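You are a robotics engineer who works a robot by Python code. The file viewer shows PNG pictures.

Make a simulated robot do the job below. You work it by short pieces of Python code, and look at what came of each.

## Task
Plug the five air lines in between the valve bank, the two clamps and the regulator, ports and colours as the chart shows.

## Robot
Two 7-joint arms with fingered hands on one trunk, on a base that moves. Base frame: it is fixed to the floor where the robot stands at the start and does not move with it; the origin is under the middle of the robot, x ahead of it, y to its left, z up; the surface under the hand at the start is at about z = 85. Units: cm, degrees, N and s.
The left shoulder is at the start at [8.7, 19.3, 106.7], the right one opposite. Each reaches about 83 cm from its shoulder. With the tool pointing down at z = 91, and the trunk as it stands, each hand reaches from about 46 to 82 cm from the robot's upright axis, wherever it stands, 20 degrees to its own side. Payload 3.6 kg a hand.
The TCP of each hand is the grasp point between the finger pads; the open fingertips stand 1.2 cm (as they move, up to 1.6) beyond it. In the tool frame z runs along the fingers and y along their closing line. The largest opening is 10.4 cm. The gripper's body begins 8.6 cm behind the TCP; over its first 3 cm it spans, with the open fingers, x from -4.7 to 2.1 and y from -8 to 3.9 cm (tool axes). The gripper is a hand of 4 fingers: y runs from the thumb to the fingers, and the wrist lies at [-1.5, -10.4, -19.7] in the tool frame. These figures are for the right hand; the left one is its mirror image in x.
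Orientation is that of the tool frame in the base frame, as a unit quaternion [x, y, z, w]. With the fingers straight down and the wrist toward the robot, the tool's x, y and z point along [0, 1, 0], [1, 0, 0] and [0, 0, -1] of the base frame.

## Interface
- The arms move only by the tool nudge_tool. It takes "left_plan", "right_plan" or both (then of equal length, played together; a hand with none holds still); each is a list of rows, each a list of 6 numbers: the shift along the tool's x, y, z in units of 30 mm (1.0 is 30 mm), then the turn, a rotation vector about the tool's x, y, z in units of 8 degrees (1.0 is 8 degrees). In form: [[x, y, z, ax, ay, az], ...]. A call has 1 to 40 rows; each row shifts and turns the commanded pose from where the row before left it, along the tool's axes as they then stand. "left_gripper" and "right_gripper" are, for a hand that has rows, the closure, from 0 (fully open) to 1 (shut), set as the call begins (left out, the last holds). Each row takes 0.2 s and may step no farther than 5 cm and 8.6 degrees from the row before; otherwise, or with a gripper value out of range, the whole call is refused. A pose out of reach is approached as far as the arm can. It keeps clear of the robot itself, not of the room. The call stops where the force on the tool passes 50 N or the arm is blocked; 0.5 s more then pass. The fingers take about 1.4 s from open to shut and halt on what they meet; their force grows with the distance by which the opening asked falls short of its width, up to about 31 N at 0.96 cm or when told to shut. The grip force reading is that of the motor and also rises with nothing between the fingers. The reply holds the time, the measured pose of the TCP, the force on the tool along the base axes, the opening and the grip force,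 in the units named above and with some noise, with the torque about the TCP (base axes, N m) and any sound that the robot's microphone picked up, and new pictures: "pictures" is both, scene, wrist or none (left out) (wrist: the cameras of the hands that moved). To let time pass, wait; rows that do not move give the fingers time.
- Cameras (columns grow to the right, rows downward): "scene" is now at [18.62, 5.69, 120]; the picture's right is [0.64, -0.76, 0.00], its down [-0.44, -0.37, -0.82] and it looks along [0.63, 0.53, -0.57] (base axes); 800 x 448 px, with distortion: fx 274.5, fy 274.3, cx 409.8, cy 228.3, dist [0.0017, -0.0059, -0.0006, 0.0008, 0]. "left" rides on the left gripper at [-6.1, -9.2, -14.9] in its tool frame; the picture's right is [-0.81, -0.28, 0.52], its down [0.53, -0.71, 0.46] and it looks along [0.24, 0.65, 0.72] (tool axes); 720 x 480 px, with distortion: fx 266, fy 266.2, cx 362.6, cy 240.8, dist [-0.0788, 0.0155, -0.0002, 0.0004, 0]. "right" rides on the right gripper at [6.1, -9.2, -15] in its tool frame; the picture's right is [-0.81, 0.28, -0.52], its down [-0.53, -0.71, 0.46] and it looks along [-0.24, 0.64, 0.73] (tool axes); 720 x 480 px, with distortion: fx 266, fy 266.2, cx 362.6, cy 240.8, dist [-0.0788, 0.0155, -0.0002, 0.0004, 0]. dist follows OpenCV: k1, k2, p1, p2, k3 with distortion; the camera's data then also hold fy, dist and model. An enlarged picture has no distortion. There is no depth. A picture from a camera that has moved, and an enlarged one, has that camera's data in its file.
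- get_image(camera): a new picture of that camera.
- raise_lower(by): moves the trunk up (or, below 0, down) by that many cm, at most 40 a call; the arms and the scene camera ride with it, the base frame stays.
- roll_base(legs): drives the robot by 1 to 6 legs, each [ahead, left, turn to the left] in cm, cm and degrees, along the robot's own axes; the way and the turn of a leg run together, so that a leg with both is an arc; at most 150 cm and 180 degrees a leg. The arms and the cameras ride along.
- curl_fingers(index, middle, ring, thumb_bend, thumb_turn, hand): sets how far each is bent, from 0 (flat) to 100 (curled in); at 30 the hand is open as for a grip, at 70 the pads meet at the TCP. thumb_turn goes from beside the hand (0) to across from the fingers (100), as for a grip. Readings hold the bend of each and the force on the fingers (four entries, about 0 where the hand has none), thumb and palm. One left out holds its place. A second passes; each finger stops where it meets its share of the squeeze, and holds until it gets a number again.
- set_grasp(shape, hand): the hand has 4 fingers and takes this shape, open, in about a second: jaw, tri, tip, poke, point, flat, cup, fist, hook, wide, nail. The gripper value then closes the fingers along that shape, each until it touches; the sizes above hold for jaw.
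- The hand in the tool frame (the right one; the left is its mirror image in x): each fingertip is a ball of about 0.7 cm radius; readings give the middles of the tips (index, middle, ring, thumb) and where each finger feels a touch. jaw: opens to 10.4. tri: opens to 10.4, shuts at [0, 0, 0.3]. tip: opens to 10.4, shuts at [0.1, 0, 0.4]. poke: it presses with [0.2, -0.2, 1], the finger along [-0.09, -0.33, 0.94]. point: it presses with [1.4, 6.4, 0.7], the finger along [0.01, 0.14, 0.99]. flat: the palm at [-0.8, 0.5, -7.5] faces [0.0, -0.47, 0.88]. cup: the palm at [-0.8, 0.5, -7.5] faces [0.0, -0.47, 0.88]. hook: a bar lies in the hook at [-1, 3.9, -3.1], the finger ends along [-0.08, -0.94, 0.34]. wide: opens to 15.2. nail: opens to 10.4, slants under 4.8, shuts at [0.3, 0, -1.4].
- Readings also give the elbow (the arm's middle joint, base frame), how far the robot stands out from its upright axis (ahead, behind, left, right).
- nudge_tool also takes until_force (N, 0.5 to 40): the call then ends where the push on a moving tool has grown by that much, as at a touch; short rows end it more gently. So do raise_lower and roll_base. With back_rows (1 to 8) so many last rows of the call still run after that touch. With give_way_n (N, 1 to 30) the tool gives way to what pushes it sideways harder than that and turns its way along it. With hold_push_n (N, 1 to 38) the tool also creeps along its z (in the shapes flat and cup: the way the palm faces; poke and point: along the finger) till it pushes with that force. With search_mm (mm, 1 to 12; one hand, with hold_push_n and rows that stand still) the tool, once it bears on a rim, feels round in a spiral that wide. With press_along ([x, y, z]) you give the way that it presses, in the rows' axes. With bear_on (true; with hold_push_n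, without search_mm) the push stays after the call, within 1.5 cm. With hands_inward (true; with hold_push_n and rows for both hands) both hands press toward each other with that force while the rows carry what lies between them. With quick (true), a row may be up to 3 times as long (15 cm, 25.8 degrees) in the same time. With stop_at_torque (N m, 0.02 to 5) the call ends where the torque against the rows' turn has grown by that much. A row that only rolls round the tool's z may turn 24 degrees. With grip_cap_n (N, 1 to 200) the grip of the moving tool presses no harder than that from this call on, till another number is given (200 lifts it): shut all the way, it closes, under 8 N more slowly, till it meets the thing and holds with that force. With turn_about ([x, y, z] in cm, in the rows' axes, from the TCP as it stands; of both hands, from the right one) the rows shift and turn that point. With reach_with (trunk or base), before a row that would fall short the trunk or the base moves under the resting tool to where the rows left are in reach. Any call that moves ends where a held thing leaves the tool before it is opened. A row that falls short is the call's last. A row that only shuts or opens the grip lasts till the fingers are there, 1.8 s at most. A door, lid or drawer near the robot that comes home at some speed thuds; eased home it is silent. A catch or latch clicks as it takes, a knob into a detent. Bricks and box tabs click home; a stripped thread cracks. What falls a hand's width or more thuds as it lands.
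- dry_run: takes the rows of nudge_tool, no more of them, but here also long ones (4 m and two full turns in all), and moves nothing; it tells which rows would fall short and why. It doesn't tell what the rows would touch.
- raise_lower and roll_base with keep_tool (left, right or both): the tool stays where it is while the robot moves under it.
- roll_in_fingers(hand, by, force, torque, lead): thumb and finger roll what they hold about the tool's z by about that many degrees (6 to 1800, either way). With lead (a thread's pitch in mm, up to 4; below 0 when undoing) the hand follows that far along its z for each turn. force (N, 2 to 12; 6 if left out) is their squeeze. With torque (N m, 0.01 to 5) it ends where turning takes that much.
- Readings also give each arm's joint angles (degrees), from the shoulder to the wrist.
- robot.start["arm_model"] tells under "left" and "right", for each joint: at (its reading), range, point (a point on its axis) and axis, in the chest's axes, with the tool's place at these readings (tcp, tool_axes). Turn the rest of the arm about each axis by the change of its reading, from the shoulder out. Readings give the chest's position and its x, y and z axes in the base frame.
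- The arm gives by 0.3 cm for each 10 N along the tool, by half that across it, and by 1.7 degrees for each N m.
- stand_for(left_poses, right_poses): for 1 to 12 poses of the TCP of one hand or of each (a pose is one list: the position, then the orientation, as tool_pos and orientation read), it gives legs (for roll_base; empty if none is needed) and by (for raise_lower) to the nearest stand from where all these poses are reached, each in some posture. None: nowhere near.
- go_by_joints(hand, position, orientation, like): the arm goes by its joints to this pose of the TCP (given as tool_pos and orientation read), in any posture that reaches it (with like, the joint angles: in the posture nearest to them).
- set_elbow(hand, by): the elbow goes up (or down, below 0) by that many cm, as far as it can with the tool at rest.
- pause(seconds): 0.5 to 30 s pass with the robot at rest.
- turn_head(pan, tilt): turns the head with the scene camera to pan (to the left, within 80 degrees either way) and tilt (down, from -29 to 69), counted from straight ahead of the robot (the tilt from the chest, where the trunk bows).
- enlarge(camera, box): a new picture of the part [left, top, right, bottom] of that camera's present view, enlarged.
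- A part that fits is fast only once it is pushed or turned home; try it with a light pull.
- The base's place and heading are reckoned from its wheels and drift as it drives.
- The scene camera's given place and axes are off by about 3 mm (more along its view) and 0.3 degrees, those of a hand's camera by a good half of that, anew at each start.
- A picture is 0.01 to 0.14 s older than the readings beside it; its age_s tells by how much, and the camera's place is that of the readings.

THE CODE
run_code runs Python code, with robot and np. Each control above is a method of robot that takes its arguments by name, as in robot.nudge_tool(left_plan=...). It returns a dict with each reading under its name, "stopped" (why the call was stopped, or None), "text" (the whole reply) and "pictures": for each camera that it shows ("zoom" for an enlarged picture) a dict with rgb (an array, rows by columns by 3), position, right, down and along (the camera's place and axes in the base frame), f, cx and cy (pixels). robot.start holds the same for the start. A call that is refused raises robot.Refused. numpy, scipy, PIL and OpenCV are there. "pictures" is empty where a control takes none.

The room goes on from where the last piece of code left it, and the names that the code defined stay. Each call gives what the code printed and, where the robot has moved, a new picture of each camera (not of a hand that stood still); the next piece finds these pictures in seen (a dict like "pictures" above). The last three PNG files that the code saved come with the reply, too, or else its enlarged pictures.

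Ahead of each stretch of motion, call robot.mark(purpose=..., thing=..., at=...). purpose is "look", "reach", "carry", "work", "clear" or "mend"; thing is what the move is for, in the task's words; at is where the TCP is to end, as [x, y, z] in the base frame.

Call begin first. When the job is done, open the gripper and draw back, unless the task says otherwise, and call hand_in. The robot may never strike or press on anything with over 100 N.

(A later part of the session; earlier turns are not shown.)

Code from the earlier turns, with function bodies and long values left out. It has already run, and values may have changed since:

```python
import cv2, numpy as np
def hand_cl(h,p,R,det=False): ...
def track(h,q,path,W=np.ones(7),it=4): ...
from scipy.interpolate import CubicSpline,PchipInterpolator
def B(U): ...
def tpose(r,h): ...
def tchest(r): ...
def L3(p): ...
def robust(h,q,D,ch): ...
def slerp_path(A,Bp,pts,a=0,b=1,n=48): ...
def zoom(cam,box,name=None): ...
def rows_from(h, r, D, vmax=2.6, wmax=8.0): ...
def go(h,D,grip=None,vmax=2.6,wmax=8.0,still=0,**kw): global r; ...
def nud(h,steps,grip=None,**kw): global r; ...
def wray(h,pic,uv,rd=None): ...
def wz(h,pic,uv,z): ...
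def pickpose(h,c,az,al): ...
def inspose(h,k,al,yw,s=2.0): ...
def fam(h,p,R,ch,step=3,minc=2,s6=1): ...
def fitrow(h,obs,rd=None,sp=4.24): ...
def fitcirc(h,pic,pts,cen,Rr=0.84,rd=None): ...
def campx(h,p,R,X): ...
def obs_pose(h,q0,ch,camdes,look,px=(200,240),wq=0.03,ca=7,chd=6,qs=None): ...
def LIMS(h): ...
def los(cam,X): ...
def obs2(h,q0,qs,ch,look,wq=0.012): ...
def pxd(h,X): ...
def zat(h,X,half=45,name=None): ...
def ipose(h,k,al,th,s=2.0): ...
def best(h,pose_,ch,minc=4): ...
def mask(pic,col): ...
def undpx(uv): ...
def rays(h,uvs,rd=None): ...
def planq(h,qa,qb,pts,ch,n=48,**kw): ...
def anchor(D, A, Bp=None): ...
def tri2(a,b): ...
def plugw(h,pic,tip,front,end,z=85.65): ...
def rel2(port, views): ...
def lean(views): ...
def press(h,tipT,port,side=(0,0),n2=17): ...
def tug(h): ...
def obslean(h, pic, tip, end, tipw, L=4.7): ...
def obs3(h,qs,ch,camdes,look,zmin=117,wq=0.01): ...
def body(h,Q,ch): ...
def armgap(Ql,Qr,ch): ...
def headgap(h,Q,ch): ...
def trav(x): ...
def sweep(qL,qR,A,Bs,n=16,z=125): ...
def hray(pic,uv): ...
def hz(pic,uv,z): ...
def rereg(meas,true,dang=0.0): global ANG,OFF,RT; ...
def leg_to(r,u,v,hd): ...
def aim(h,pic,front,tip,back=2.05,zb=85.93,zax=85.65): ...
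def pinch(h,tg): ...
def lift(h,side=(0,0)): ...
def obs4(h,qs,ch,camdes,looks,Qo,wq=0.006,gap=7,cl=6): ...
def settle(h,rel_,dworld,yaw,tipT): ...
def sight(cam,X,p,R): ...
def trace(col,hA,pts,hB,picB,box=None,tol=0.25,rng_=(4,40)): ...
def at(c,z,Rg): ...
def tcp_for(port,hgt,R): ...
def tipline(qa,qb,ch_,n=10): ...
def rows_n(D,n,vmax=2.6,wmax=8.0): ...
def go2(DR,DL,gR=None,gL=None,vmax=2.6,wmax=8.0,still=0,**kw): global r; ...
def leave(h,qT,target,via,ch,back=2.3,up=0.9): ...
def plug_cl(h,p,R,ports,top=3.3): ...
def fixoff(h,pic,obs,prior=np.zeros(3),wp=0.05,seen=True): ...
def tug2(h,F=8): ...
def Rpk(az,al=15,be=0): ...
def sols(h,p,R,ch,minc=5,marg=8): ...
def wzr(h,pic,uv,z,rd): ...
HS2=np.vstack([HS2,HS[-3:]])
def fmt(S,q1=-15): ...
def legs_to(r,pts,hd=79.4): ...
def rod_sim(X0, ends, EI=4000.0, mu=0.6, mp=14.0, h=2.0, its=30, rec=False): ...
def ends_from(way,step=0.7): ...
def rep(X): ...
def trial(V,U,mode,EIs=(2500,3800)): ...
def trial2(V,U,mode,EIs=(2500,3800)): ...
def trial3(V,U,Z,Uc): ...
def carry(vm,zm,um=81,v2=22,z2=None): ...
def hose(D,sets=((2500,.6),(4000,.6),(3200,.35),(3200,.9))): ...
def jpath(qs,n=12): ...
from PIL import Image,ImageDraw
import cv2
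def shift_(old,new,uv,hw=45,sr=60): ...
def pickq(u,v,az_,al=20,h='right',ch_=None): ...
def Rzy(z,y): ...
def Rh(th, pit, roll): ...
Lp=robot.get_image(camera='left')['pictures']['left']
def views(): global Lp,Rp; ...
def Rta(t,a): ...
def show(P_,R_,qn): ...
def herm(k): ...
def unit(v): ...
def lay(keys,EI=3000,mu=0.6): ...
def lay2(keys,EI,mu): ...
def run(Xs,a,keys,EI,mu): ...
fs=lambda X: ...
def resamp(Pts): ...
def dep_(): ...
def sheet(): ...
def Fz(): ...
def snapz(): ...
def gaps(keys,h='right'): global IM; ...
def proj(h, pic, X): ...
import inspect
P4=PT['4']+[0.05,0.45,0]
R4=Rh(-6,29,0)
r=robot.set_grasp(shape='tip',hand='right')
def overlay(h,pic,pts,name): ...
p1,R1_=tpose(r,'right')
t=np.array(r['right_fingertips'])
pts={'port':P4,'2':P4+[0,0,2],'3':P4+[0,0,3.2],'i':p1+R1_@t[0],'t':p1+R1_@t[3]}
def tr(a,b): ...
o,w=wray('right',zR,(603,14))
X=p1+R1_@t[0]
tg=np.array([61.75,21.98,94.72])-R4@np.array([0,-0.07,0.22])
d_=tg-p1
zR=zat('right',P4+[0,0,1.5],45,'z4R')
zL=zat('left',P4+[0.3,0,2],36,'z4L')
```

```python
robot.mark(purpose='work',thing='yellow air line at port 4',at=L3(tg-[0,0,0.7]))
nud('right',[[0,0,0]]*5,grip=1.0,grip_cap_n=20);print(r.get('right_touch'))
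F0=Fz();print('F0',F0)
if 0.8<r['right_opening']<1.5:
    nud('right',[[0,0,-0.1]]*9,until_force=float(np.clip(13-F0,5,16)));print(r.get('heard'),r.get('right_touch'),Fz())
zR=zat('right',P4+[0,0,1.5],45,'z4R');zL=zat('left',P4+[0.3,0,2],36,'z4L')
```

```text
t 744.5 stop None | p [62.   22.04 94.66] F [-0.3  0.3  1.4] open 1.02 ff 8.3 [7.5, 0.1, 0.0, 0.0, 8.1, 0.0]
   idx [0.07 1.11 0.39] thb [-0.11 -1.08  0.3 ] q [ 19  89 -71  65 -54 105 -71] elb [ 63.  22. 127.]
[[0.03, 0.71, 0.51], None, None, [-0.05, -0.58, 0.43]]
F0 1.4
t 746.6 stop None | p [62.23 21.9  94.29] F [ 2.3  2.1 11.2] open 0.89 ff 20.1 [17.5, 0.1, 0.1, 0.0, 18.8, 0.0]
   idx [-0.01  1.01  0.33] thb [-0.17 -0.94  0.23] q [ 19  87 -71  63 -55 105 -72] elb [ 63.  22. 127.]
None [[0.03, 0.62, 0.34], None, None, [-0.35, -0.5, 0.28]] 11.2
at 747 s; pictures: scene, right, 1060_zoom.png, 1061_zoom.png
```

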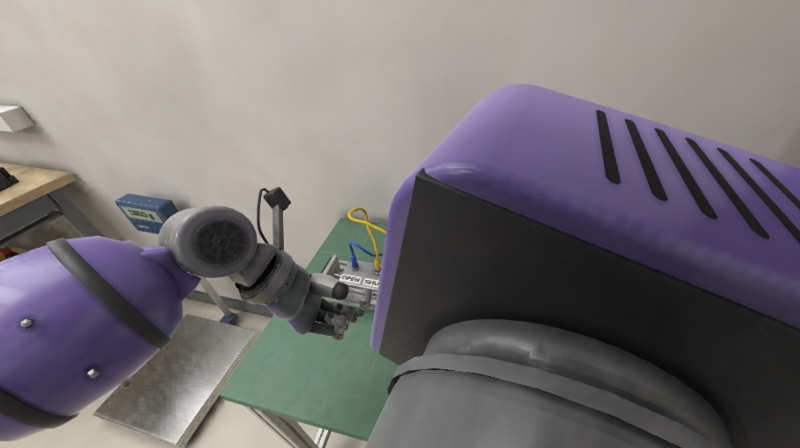

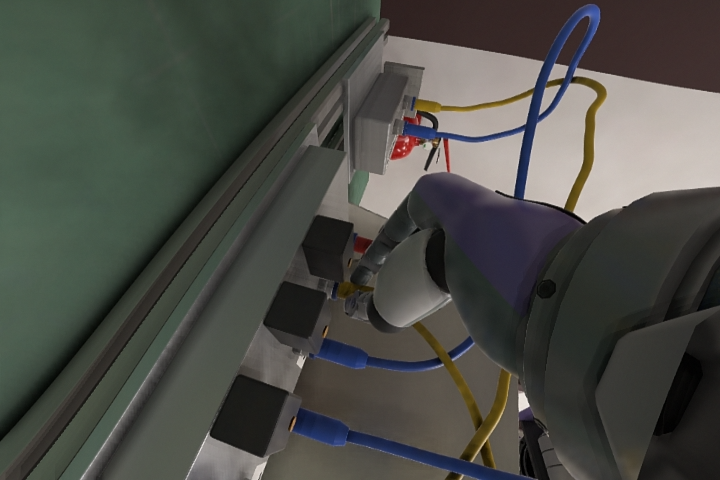

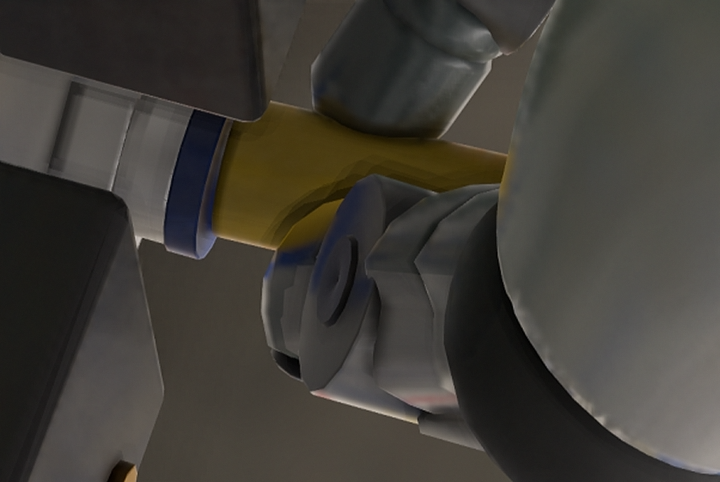

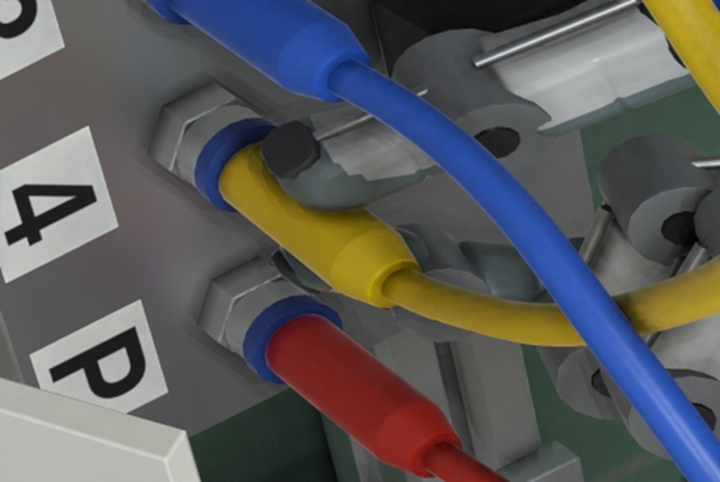

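```python
nud('right',[[0,0,-0.08]]*4,until_force=4);print(r.get('heard'),r.get('right_touch'),Fz())
zR=zat('right',P4+[0,0,0.4],24,'z4R2')
```

```text
t 747.8 stop stopped in row 3 (right hand): the force on the tool changed by as much as was asked; the commanded pose now lies on the row's line, as far along as the tool got | p [62.25 21.96 94.32] F [0.5 0.2 4.4] open 0.84 ff 20.0 [17.0, 0.1, 0.0, 0.0, 16.8, 0.0]
   idx [-0.01  1.01  0.33] thb [-0.01 -0.97  0.21] q [ 19  88 -71  63 -54 105 -72] elb [ 63.  22. 127.]
None [[0.04, 0.68, 0.29], None, None, [-0.11, -0.53, 0.42]] 4.4
at 748 s; pictures: scene, 1064_zoom.png
```

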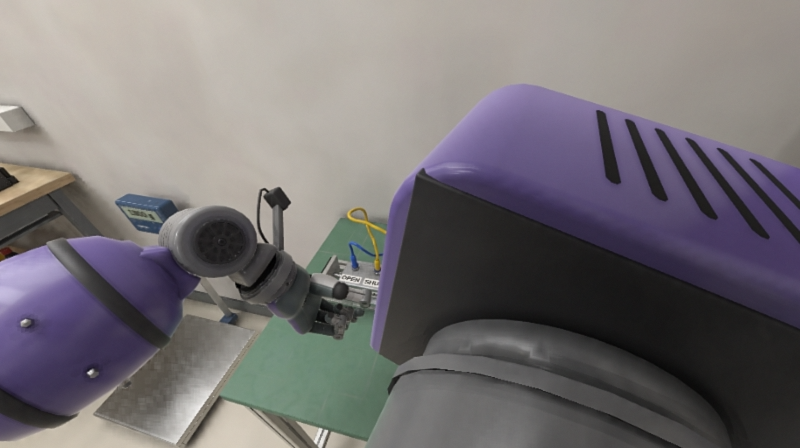

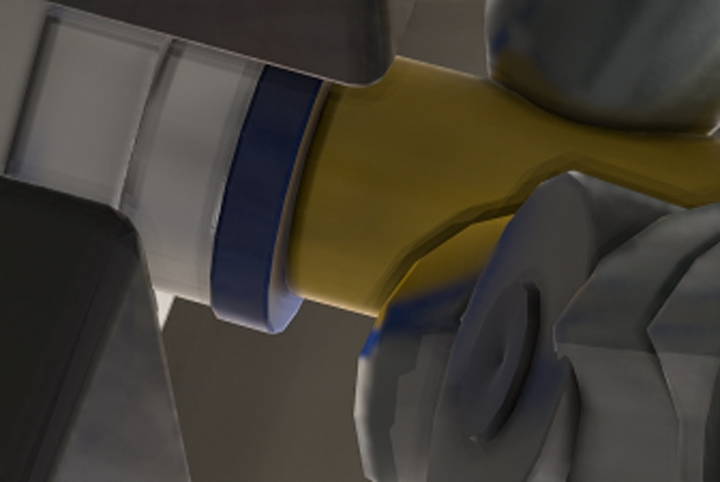

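```python
p1,R1_=tpose(r,'right')
out=p1-4.6*R4[:,2]+[0,-0.6,0.1]
robot.mark(purpose='clear',thing='yellow air line at port 4',at=L3(out))
nud('right',[[0,0,0.05],[0,0,0],[0,0,0]],grip=0.76)
p1,R1_=tpose(r,'right')
D=slerp_path(R1_,R4,[p1,p1-2.3*R4[:,2]+[0,0,0.1],out],0,1,16)
go('right',D,vmax=1.2,wmax=4,until_force=5)
gaps(['P','4','3','2','1','RO']);views()
```

```text
t 750.4 stop None | p [62.09 22.08 94.19] F [0.6 0.4 0.1] open 2.72 ff 0.0 [0.0, 0.0, 0.1, 0.0, 0.0, 0.1]
   idx [0.06 1.92 0.39] thb [-0.02 -1.93  0.3 ] q [ 19  88 -71  63 -54 105 -72] elb [ 63.  22. 127.]
t 752.9 stop None | p [66.22 20.75 96.65] F [-0.3 -0.6 -1.4] open 2.72 ff 0.0 [0.0, 0.1, 0.1, 0.0, 0.1, 0.0]
   idx [0.06 1.92 0.39] thb [-0.02 -1.93  0.3 ] q [ 21  86 -69  51 -59 113 -80] elb [ 63.  22. 126.]
P [326.35 273.71] 21
4 [308.02 316.01] 23
3 [285.91 367.19] 24
2 [259.39 429.12] 24
1 [227.   504.96] 23
RO [384.68 161.72] 16
at 753 s; pictures: scene, right, a.png, rr.png
```

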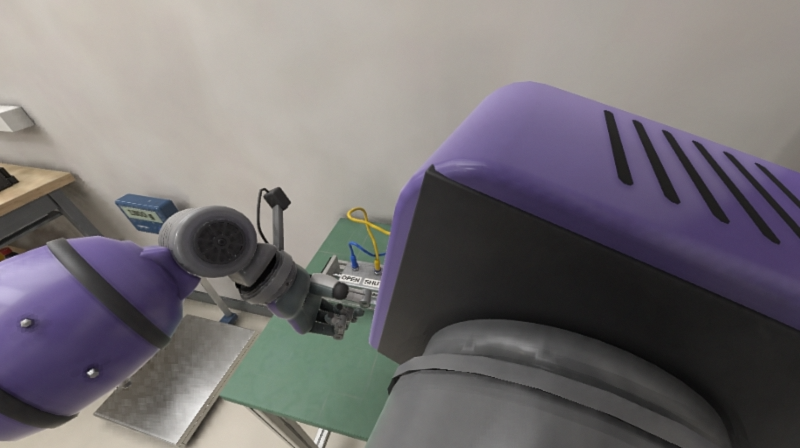

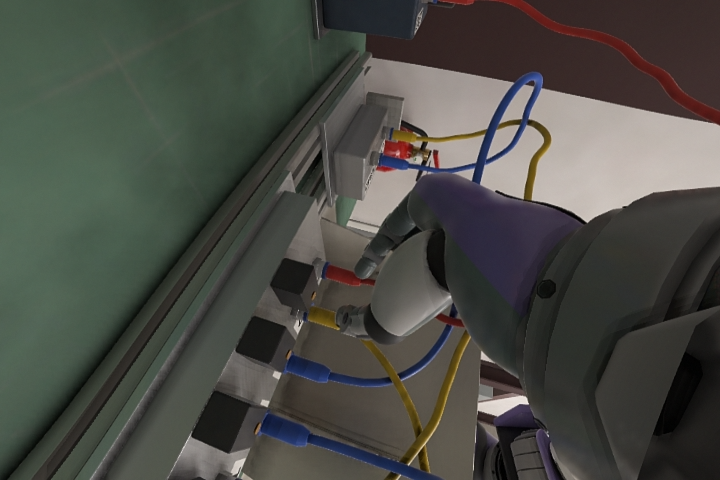

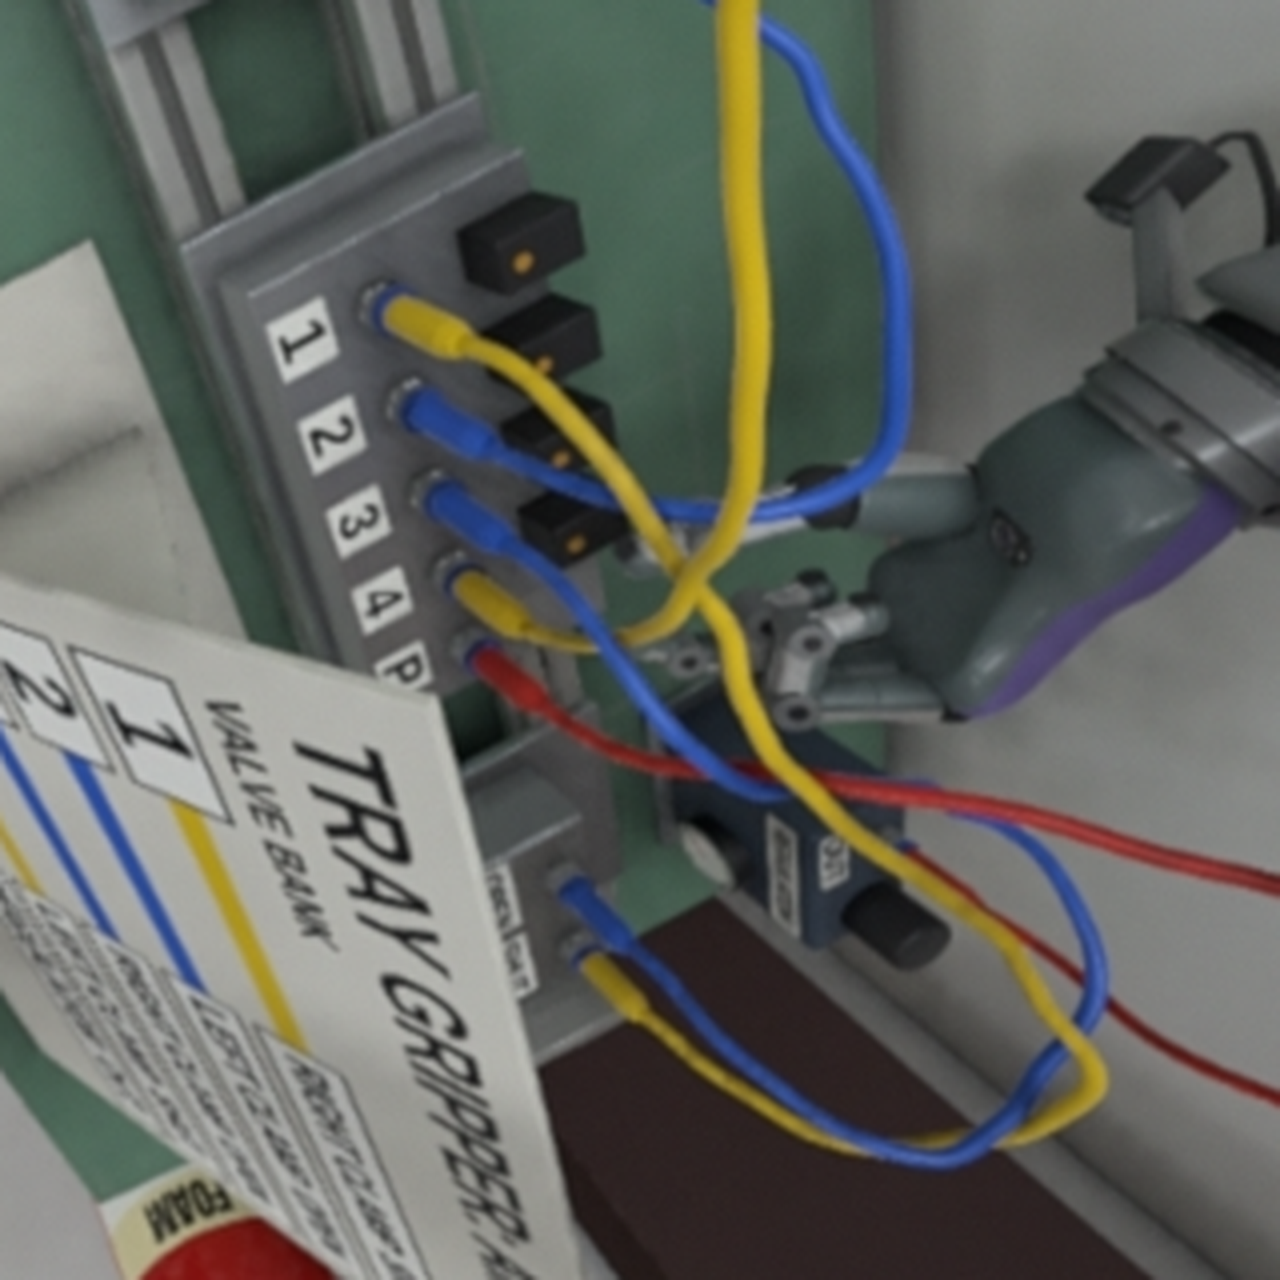

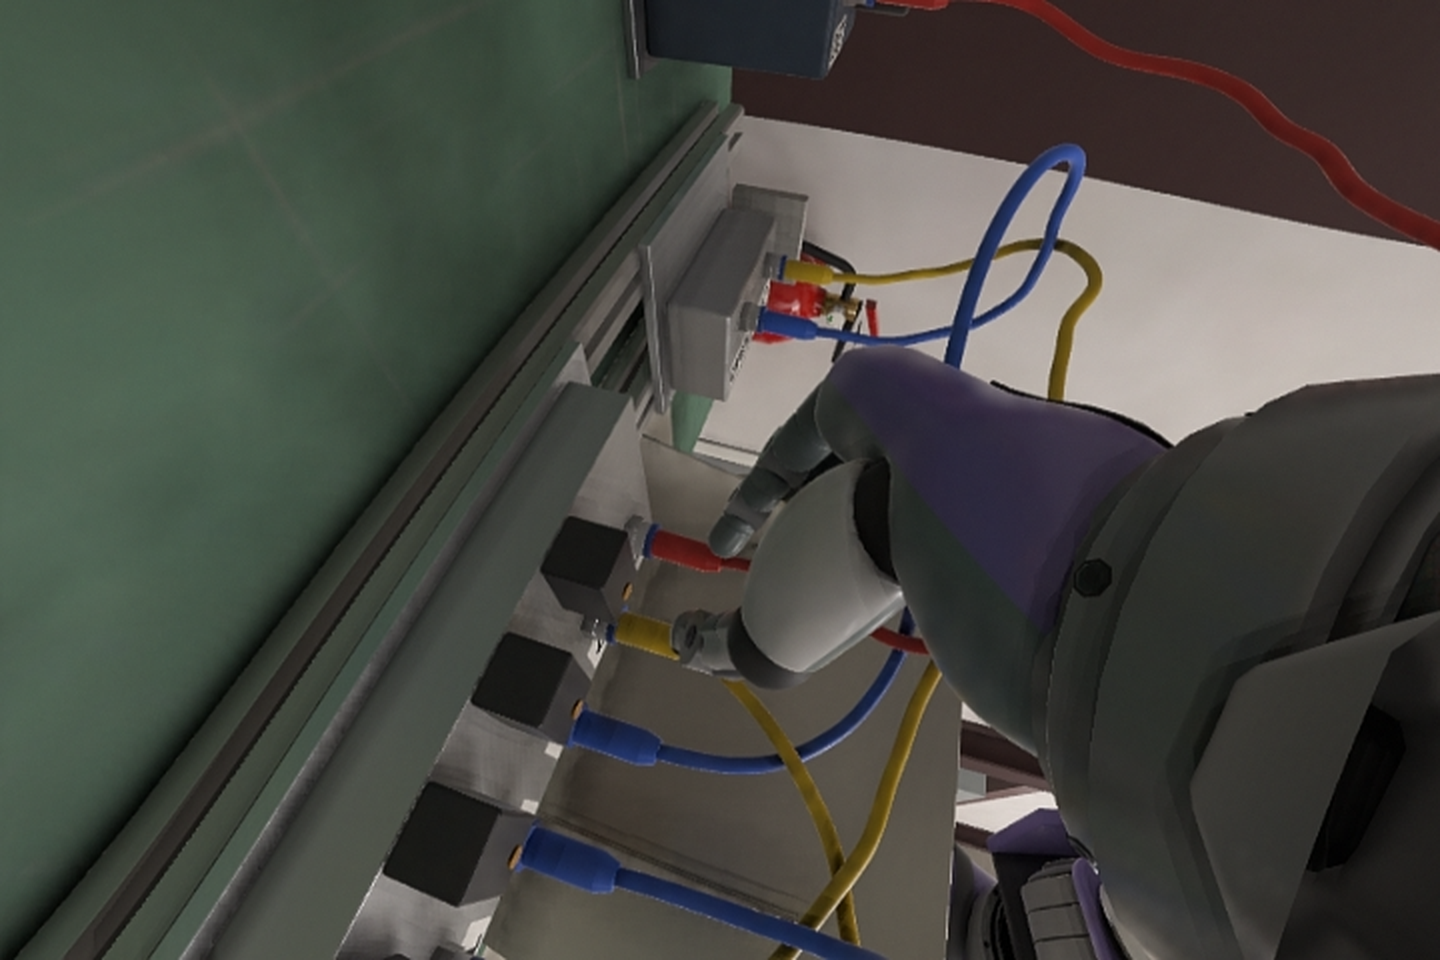

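View /workdir/runs/start0/b.png

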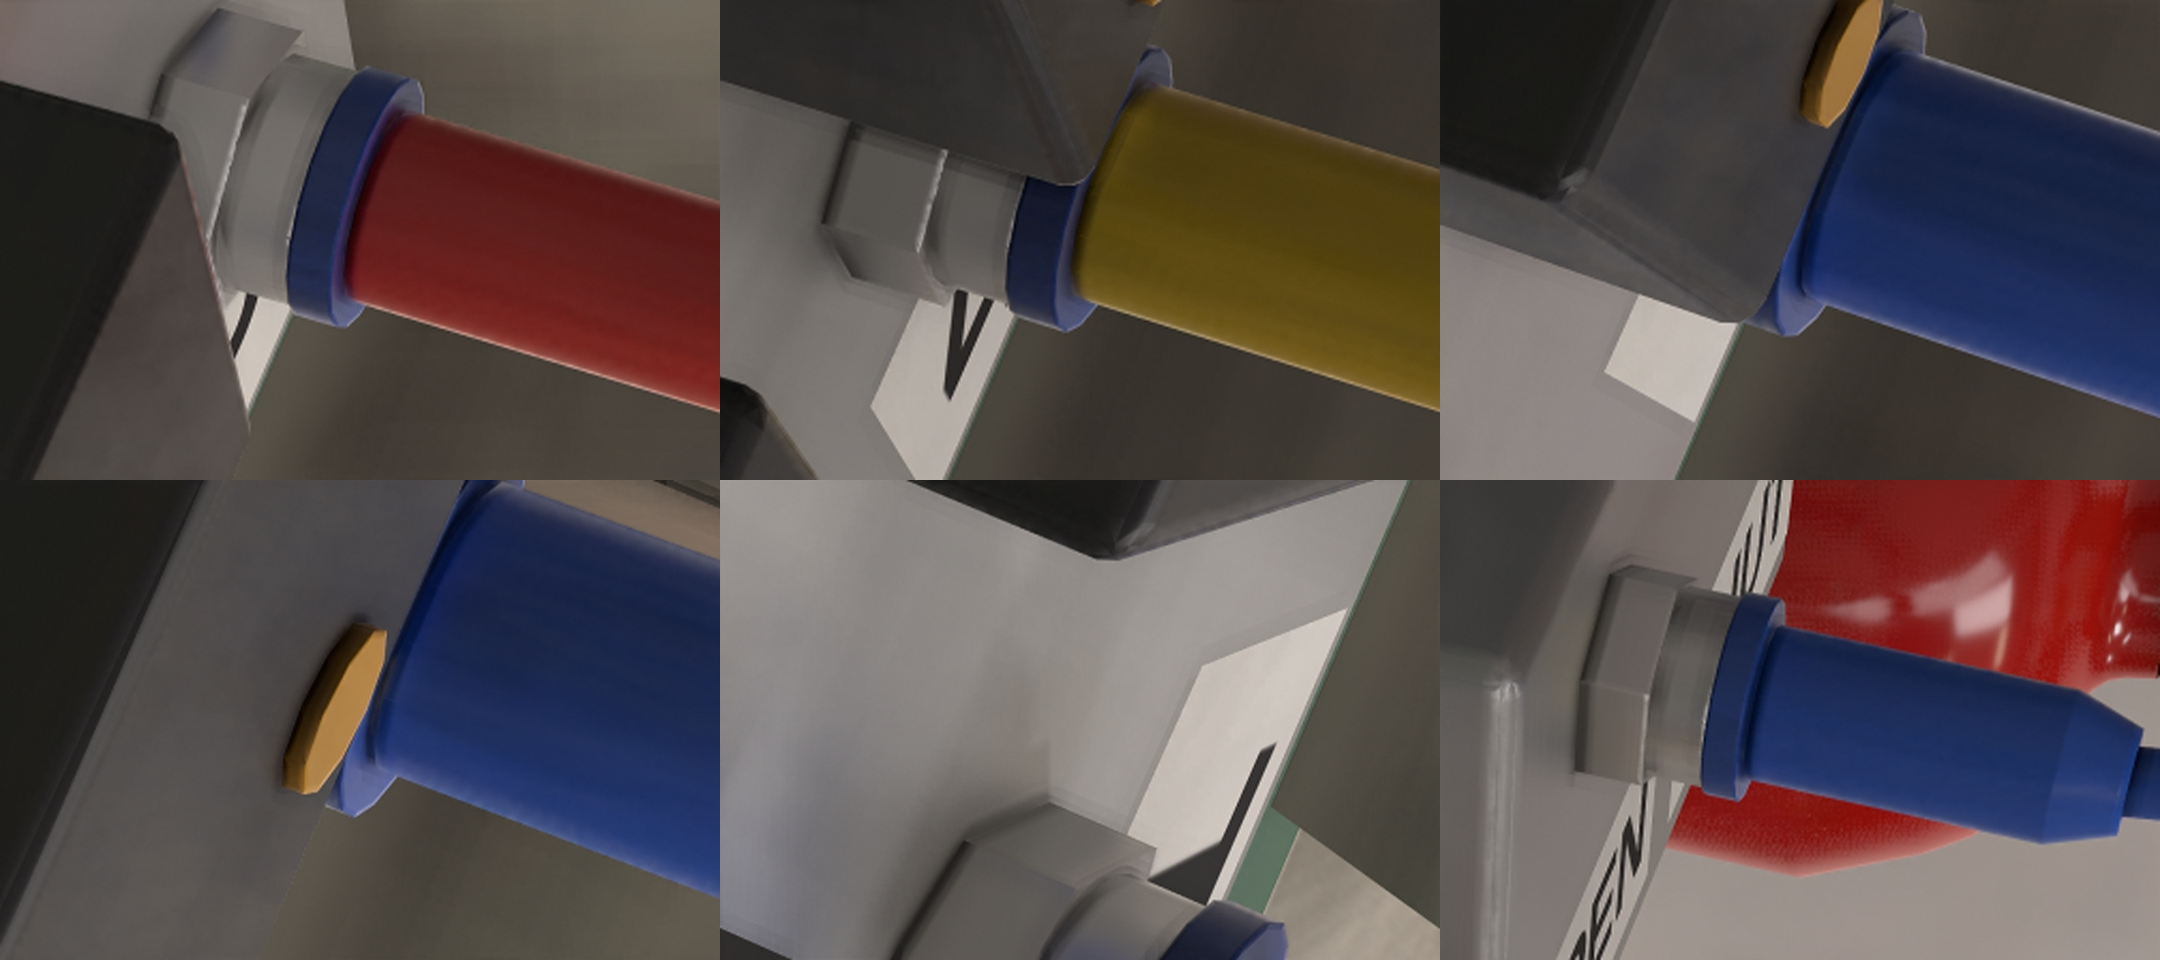

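```python
Image.fromarray(np.array(Lp['rgb']).astype('uint8')).resize((1440,960),Image.LANCZOS).save('lf.png')
zz=zoom('left',[560,230,720,480],'lz');print(np.array(zz['rgb']).shape)
Image.fromarray(np.array(zz['rgb']).astype('uint8')).save('lz.png')
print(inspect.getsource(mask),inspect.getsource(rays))
```

```text
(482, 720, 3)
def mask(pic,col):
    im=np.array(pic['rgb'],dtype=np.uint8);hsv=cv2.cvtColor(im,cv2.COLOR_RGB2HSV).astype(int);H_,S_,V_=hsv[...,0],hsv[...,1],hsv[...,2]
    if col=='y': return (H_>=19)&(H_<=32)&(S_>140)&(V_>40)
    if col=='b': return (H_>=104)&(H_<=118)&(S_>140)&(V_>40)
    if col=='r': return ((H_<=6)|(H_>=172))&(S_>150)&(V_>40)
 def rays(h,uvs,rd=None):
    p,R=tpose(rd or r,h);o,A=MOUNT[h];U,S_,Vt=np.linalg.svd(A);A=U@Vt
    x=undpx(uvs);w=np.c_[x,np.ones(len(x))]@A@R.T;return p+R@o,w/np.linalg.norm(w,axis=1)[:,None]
at 753 s; pictures: lf.png, lz.png
```

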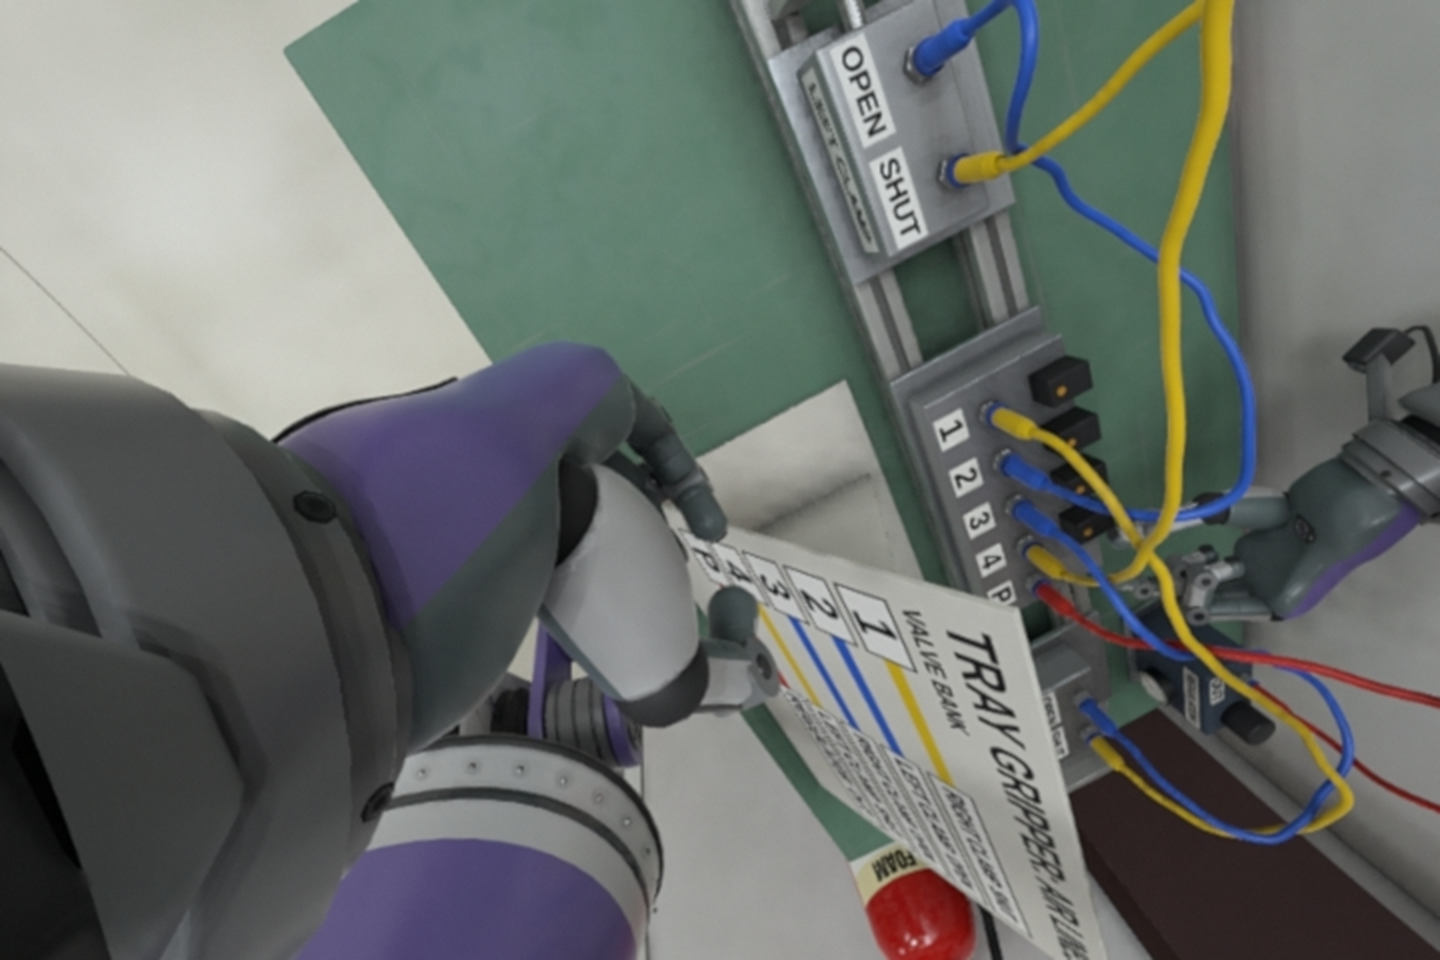

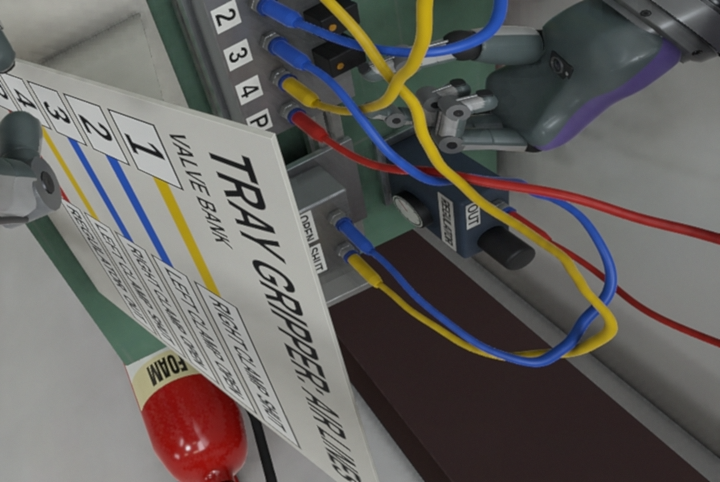

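```python
print('red REG branch');trace('r','right',[(470,2),(510,2),(540,20),(565,30),(615,45),(640,64),(665,85),(690,103),(718,117)],'left',Lp,box=[625,340,720,420],tol=0.4,rng_=(8,50))
print('red P branch');trace('r','right',[(440,316),(450,321),(460,323)],'left',Lp,box=[520,290,720,360],tol=0.3,rng_=(8,50))
print('blue B1');trace('b','right',[(477,180),(485,140),(500,105),(520,80),(535,75),(535,95),(520,135),(490,160)],'left',Lp,box=[520,250,720,430],tol=0.3,rng_=(8,50))
print('yellow Y2');trace('y','right',[(528,195),(533,165),(548,145),(540,127),(520,122),(480,133)],'left',Lp,box=[520,250,720,430],tol=0.3,rng_=(8,50))
print('chest',tchest(r)[0])
```

```text
red REG branch
(470, 2) [array([77.9, -2.5, 99.2])]
(510, 2) [array([ 78.1,  -3.3, 102.5])]
(540, 20) [array([ 78.8,   5.2, 103.6]), array([ 77.4,  -2.6, 105.3])]
(565, 30) [array([ 78.7,   6.1, 105.1]), array([ 77.1,  -2. , 107.4])]
(615, 45) [array([ 78.8,   7.7, 107.5])]
(640, 64) []
(665, 85) []
(690, 103) []
(718, 117) []
red P branch
(440, 316) [array([ 63.9,  19.8, 102.8])]
(450, 321) [array([ 64. ,  20. , 103.5])]
(460, 323) []
blue B1
(477, 180) [array([ 63.4,   2.6, 105. ])]
(485, 140) [array([ 65.7,  -2. , 105. ])]
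(500, 105) [array([ 74.5,   8.4, 102.7]), array([ 68.4,  -5.5, 105.7])]
(520, 80) [array([ 75.6,   6.4, 103.8]), array([ 72.3,  -3. , 106. ])]
(535, 75) [array([ 75. ,   3. , 105.5])]
(535, 95) [array([ 74.7,   6. , 105.3]), array([ 73.4,   2.6, 106.3]), array([ 72.7,   0.8, 106.9])]
(520, 135) [array([ 73.6,  10. , 104.5]), array([ 68.4,   0.3, 107.6])]
(490, 160) [array([ 64.8,   0.4, 105.9])]
yellow Y2
(528, 195) [array([ 69.3,  10.6, 107.1])]
(533, 165) [array([ 70.2,   7.9, 107.3]), array([ 67.7,   3.9, 108.9])]
(548, 145) [array([ 70.4,   4.6, 108.8])]
(540, 127) [array([ 71.6,   4.2, 107.5]), array([ 70.5,   1.9, 108.4])]
(520, 122) [array([ 72.1,   5.2, 105.5])]
(480, 133) [array([ 71.6,   7.2, 102.4]), array([ 65.3,  -4. , 104.5])]
chest [ 12.91  29.05 130.91]
at 753 s; pictures: none, as the robot has not moved
```

```python
ch=tchest(r);p1,R1_=tpose(r,'right');q1=np.array(r['right_joint angles'])
PR=np.array([78.1,-4.4,96.35])
for th,pit in [(58,18),(58,24),(58,30),(65,24),(50,24)]:
    Rr=Rh(th,pit,0);pp=PR+[0,0,2.0]-Rr@np.array([0,-0.07,0.22]);print(th,pit);show(pp,Rr,np.array([-9,93,-75,64,-98,66,-108]))
RR_=Rh(58,24,0);ppR=PR+[0,0,2.0]-RR_@np.array([0,-0.07,0.22]);preR=ppR-2.8*RR_[:,2]
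def keypath(keys,n=60):
    P=np.array([k[0] for k in keys],float);A=np.array([k[1] for k in keys],float)
    s=np.r_[0,np.cumsum(np.linalg.norm(np.diff(P,axis=0),axis=1)+0.15*np.linalg.norm(np.diff(A,axis=0),axis=1))];s/=s[-1];f=np.linspace(0,1,n+1)
    return [(p,Rh(*a)) for p,a in zip(PchipInterpolator(s,P)(f),PchipInterpolator(s,A)(f))]
D=keypath([(p1,(-6,29,0)),((70,18.6,97.0),(14,32,0)),((75.3,14,97.8),(36,31,0)),((79.8,5.5,99.4),(53,27,0)),(preR,(58,24,0))])
D[0]=(p1,R1_)
print([round(float(hand_cl('right',*d)),1) for d in D[::4]])
robust('right',q1,D,ch)
o=track('right',q1,[(p,R,ch) for p,R in D[1:]],W=np.ones(7),it=3);print(np.round(o[::6,:10]).astype(int))
HO=np.array([[63.9,19.8,102.8],[67,17,102],[72,12,101.5],[74.5,8.4,102.7],[75.6,6.4,103.8],[75,3,105.5],[64.5,24,103],[67,17,105],[69.3,10.6,107],[70,30,99],[72,31,101],[74,33,102],[74,36,100]])
print('hose cl',[round(float((np.linalg.norm((p+HS2[:,:3]@R.T)[:,None]-HO,axis=2)-HS2[:,3:4]).min()),1) for p,R in D[::4]])
o=robot.dry_run(right_plan=rows_from('right',r,D,2.0,6));print(o['text'][:500])
```

```text
58 18
[78.27 -4.26 98.42] t [-0.36 -0.3  -0.88] a [-0.04 -0.94 -0.34] [  -8   94  -75   64  -98   67 -109] wrist [ 79.  17. 106.] cl 2.6
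58 24
[78.27 -4.27 98.44] t [-0.31 -0.22 -0.92] a [-0.02 -0.91 -0.42] [ -10   98  -76   68  -94   60 -105] wrist [ 79.  16. 108.] cl 2.7
58 30
[78.26 -4.28 98.46] t [-0.26 -0.14 -0.96] a [ 0.01 -0.87 -0.5 ] [ -11  101  -80   73  -91   52 -101] wrist [ 78.  15. 110.] cl 2.8
65 24
[78.25 -4.25 98.44] t [-0.29 -0.26 -0.92] a [ 0.09 -0.9  -0.42] [ -11  100  -78   77 -103   56  -97] wrist [ 76.  16. 108.] cl 2.6
50 24
[78.28 -4.29 98.44] t [-0.34 -0.18 -0.92] a [-0.14 -0.9  -0.42] [  -9   93  -75   57  -85   66 -113] wrist [ 81.  16. 108.] cl 2.7
[3.1, 3.5, 3.9, 4.5, 4.7, 4.8, 5.0, 5.2, 5.3, 5.2, 4.8, 4.3, 4.2, 4.4, 4.5, 4.7]
  end [  11   98  -88   67  -98   67 -108] [ 63.  20. 132.] min arm 6.9 hand 3.2 maxerr [0. 0.]
  end [  16   98  -92   67  -99   68 -108] [ 63.  20. 132.] min arm 6.9 hand 3.2 maxerr [0. 0.]
  end [  29   98 -102   67 -102   70 -109] [ 62.  19. 132.] min arm 6.9 hand 3.2 maxerr [0. 0.]
[[  21   86  -69   52  -61  112  -80   63   22  126]
 [  24   87  -68   55  -72  111  -83   63   22  127]
 [  25   88  -67   57  -81  109  -88   63   22  127]
 [  25   88  -67   58  -88  106  -93   63   22  127]
 [  24   90  -68   60  -94  102  -98   63   22  128]
 [  22   91  -70   62  -97   97 -102   63   22  129]
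 [  21   93  -72   63  -99   92 -106   63   21  130]
 [  18   95  -75   64 -100   86 -108   63   21  131]
 [  16   97  -79   66 -100   79 -109   63   21  132]
 [  13   98  -84   67 -100   73 -108   63   20  132]]
hose cl [0.7, 2.1, 3.5, 3.1, 3.4, 4.1, 5.2, 5.4, 5.4, 4.9, 4.8, 4.1, 3.3, 3.1, 3.0, 3.5]
every row is in reach
right fingertips at the last pose, as now bent (base frame): [[82.7, 12.4, 99.5], [81.9, 17.3, 102.4], [81.7, 17.5, 104.2], [79.0, 13.9, 99.5]]
at 753 s; pictures: scene
```

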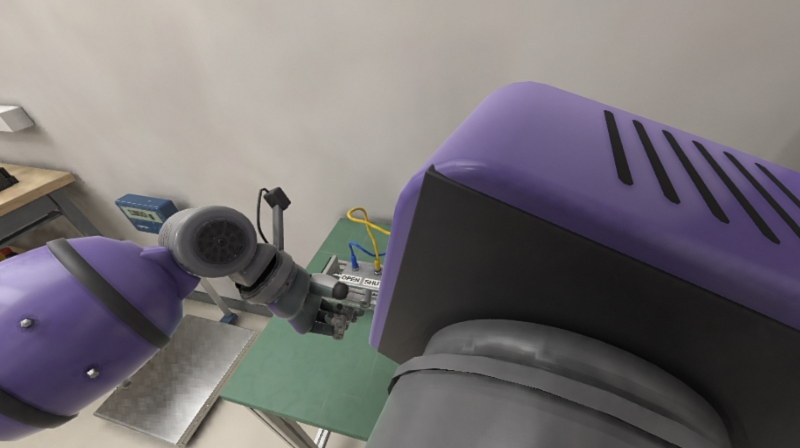

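```python
robot.mark(purpose='reach',thing='red air line at the regulator',at=L3(ppR))
go('right',D,vmax=2.0,wmax=6,until_force=6)
views();Image.fromarray(np.array(Lp['rgb']).astype('uint8')).crop((520,250,720,450)).resize((1200,1200),Image.LANCZOS).save('a.png')
```

```text
t 765.0 stop None | p [79.79 -1.98 99.71] F [ 0.3  0.4 -0.7] open 2.72 ff 0.0 [0.0, 0.0, 0.1, 0.0, 0.1, 0.1]
   idx [0.06 1.92 0.39] thb [-0.02 -1.93  0.3 ] q [   9   98  -86   67  -98   67 -108] elb [ 63.  21. 132.]
at 765 s; pictures: scene, right, rr.png, a.png
```

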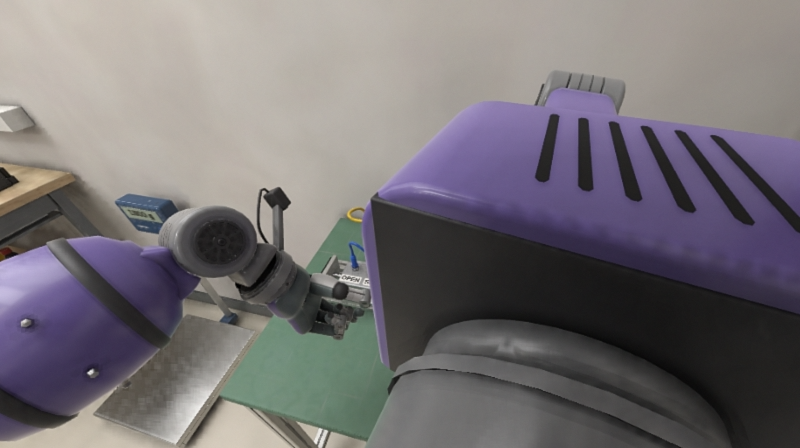

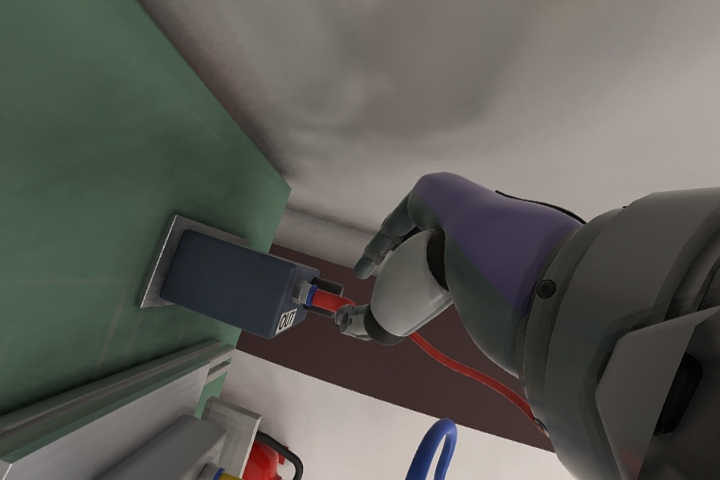

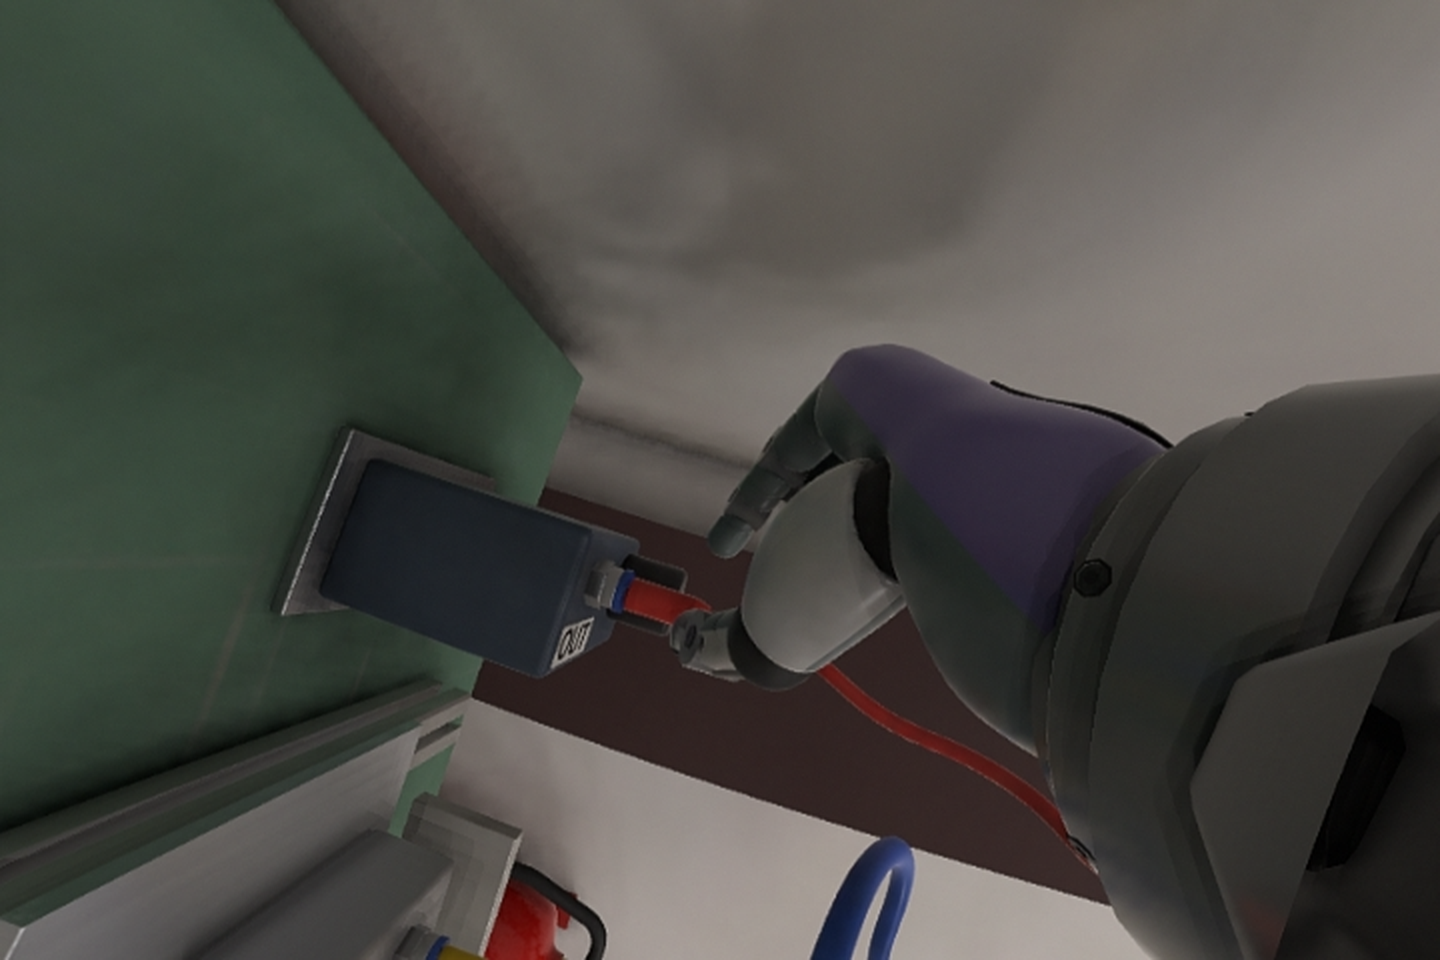

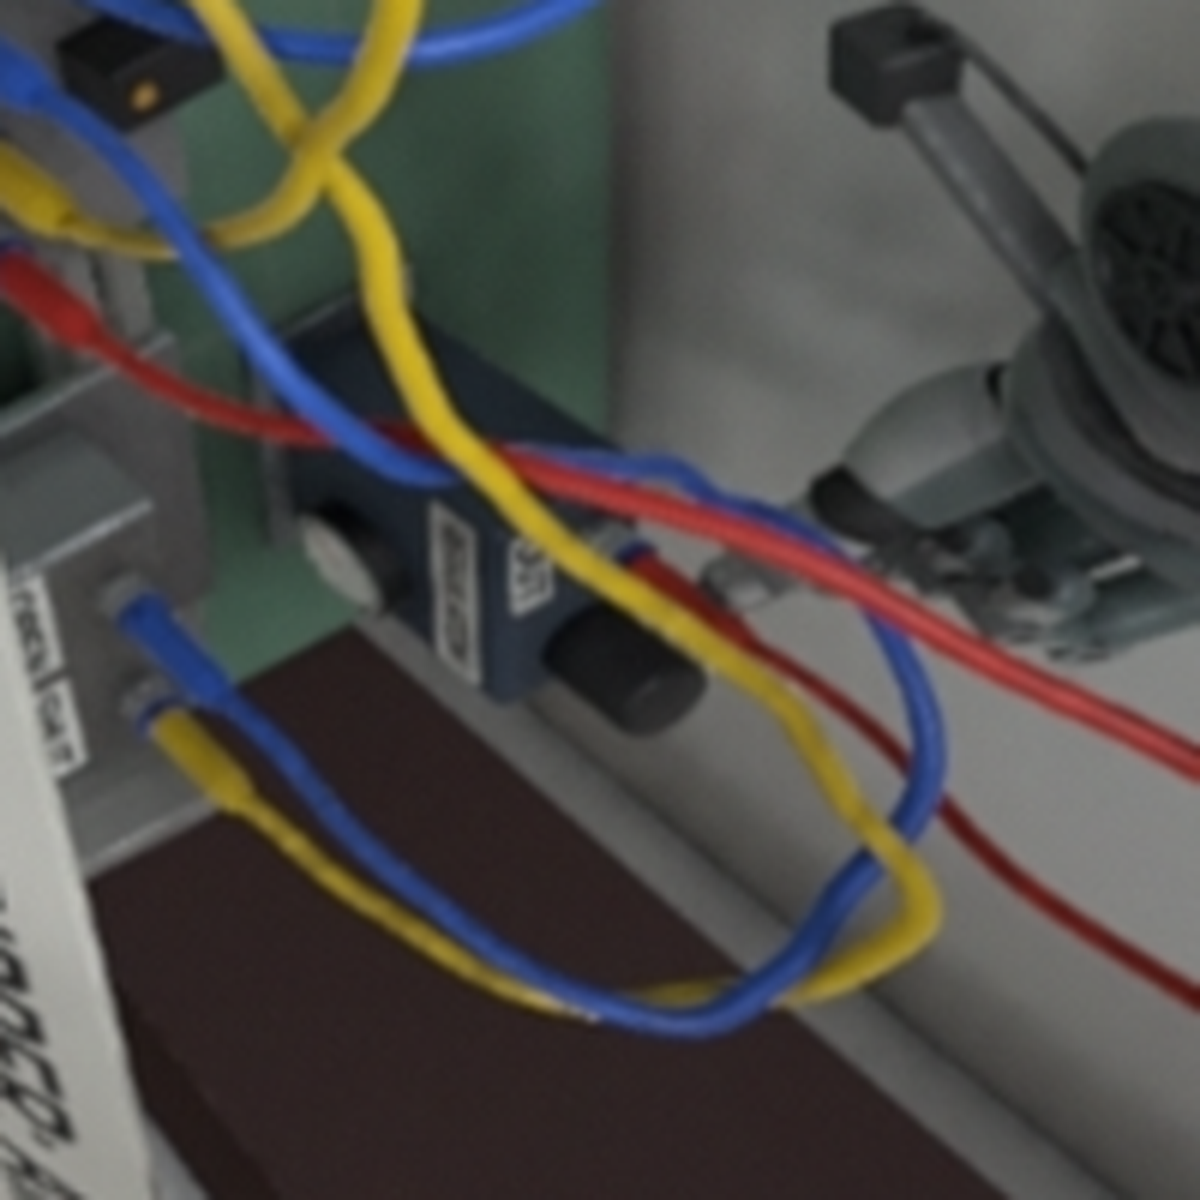

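```python
zR=zat('right',PR+[0,0,1.5],45,'zRR');zL=zat('left',PR+[0.3,0,1.5],24,'zRL')
```

```text
at 765 s; pictures: 1084_zoom.png, 1085_zoom.png
```

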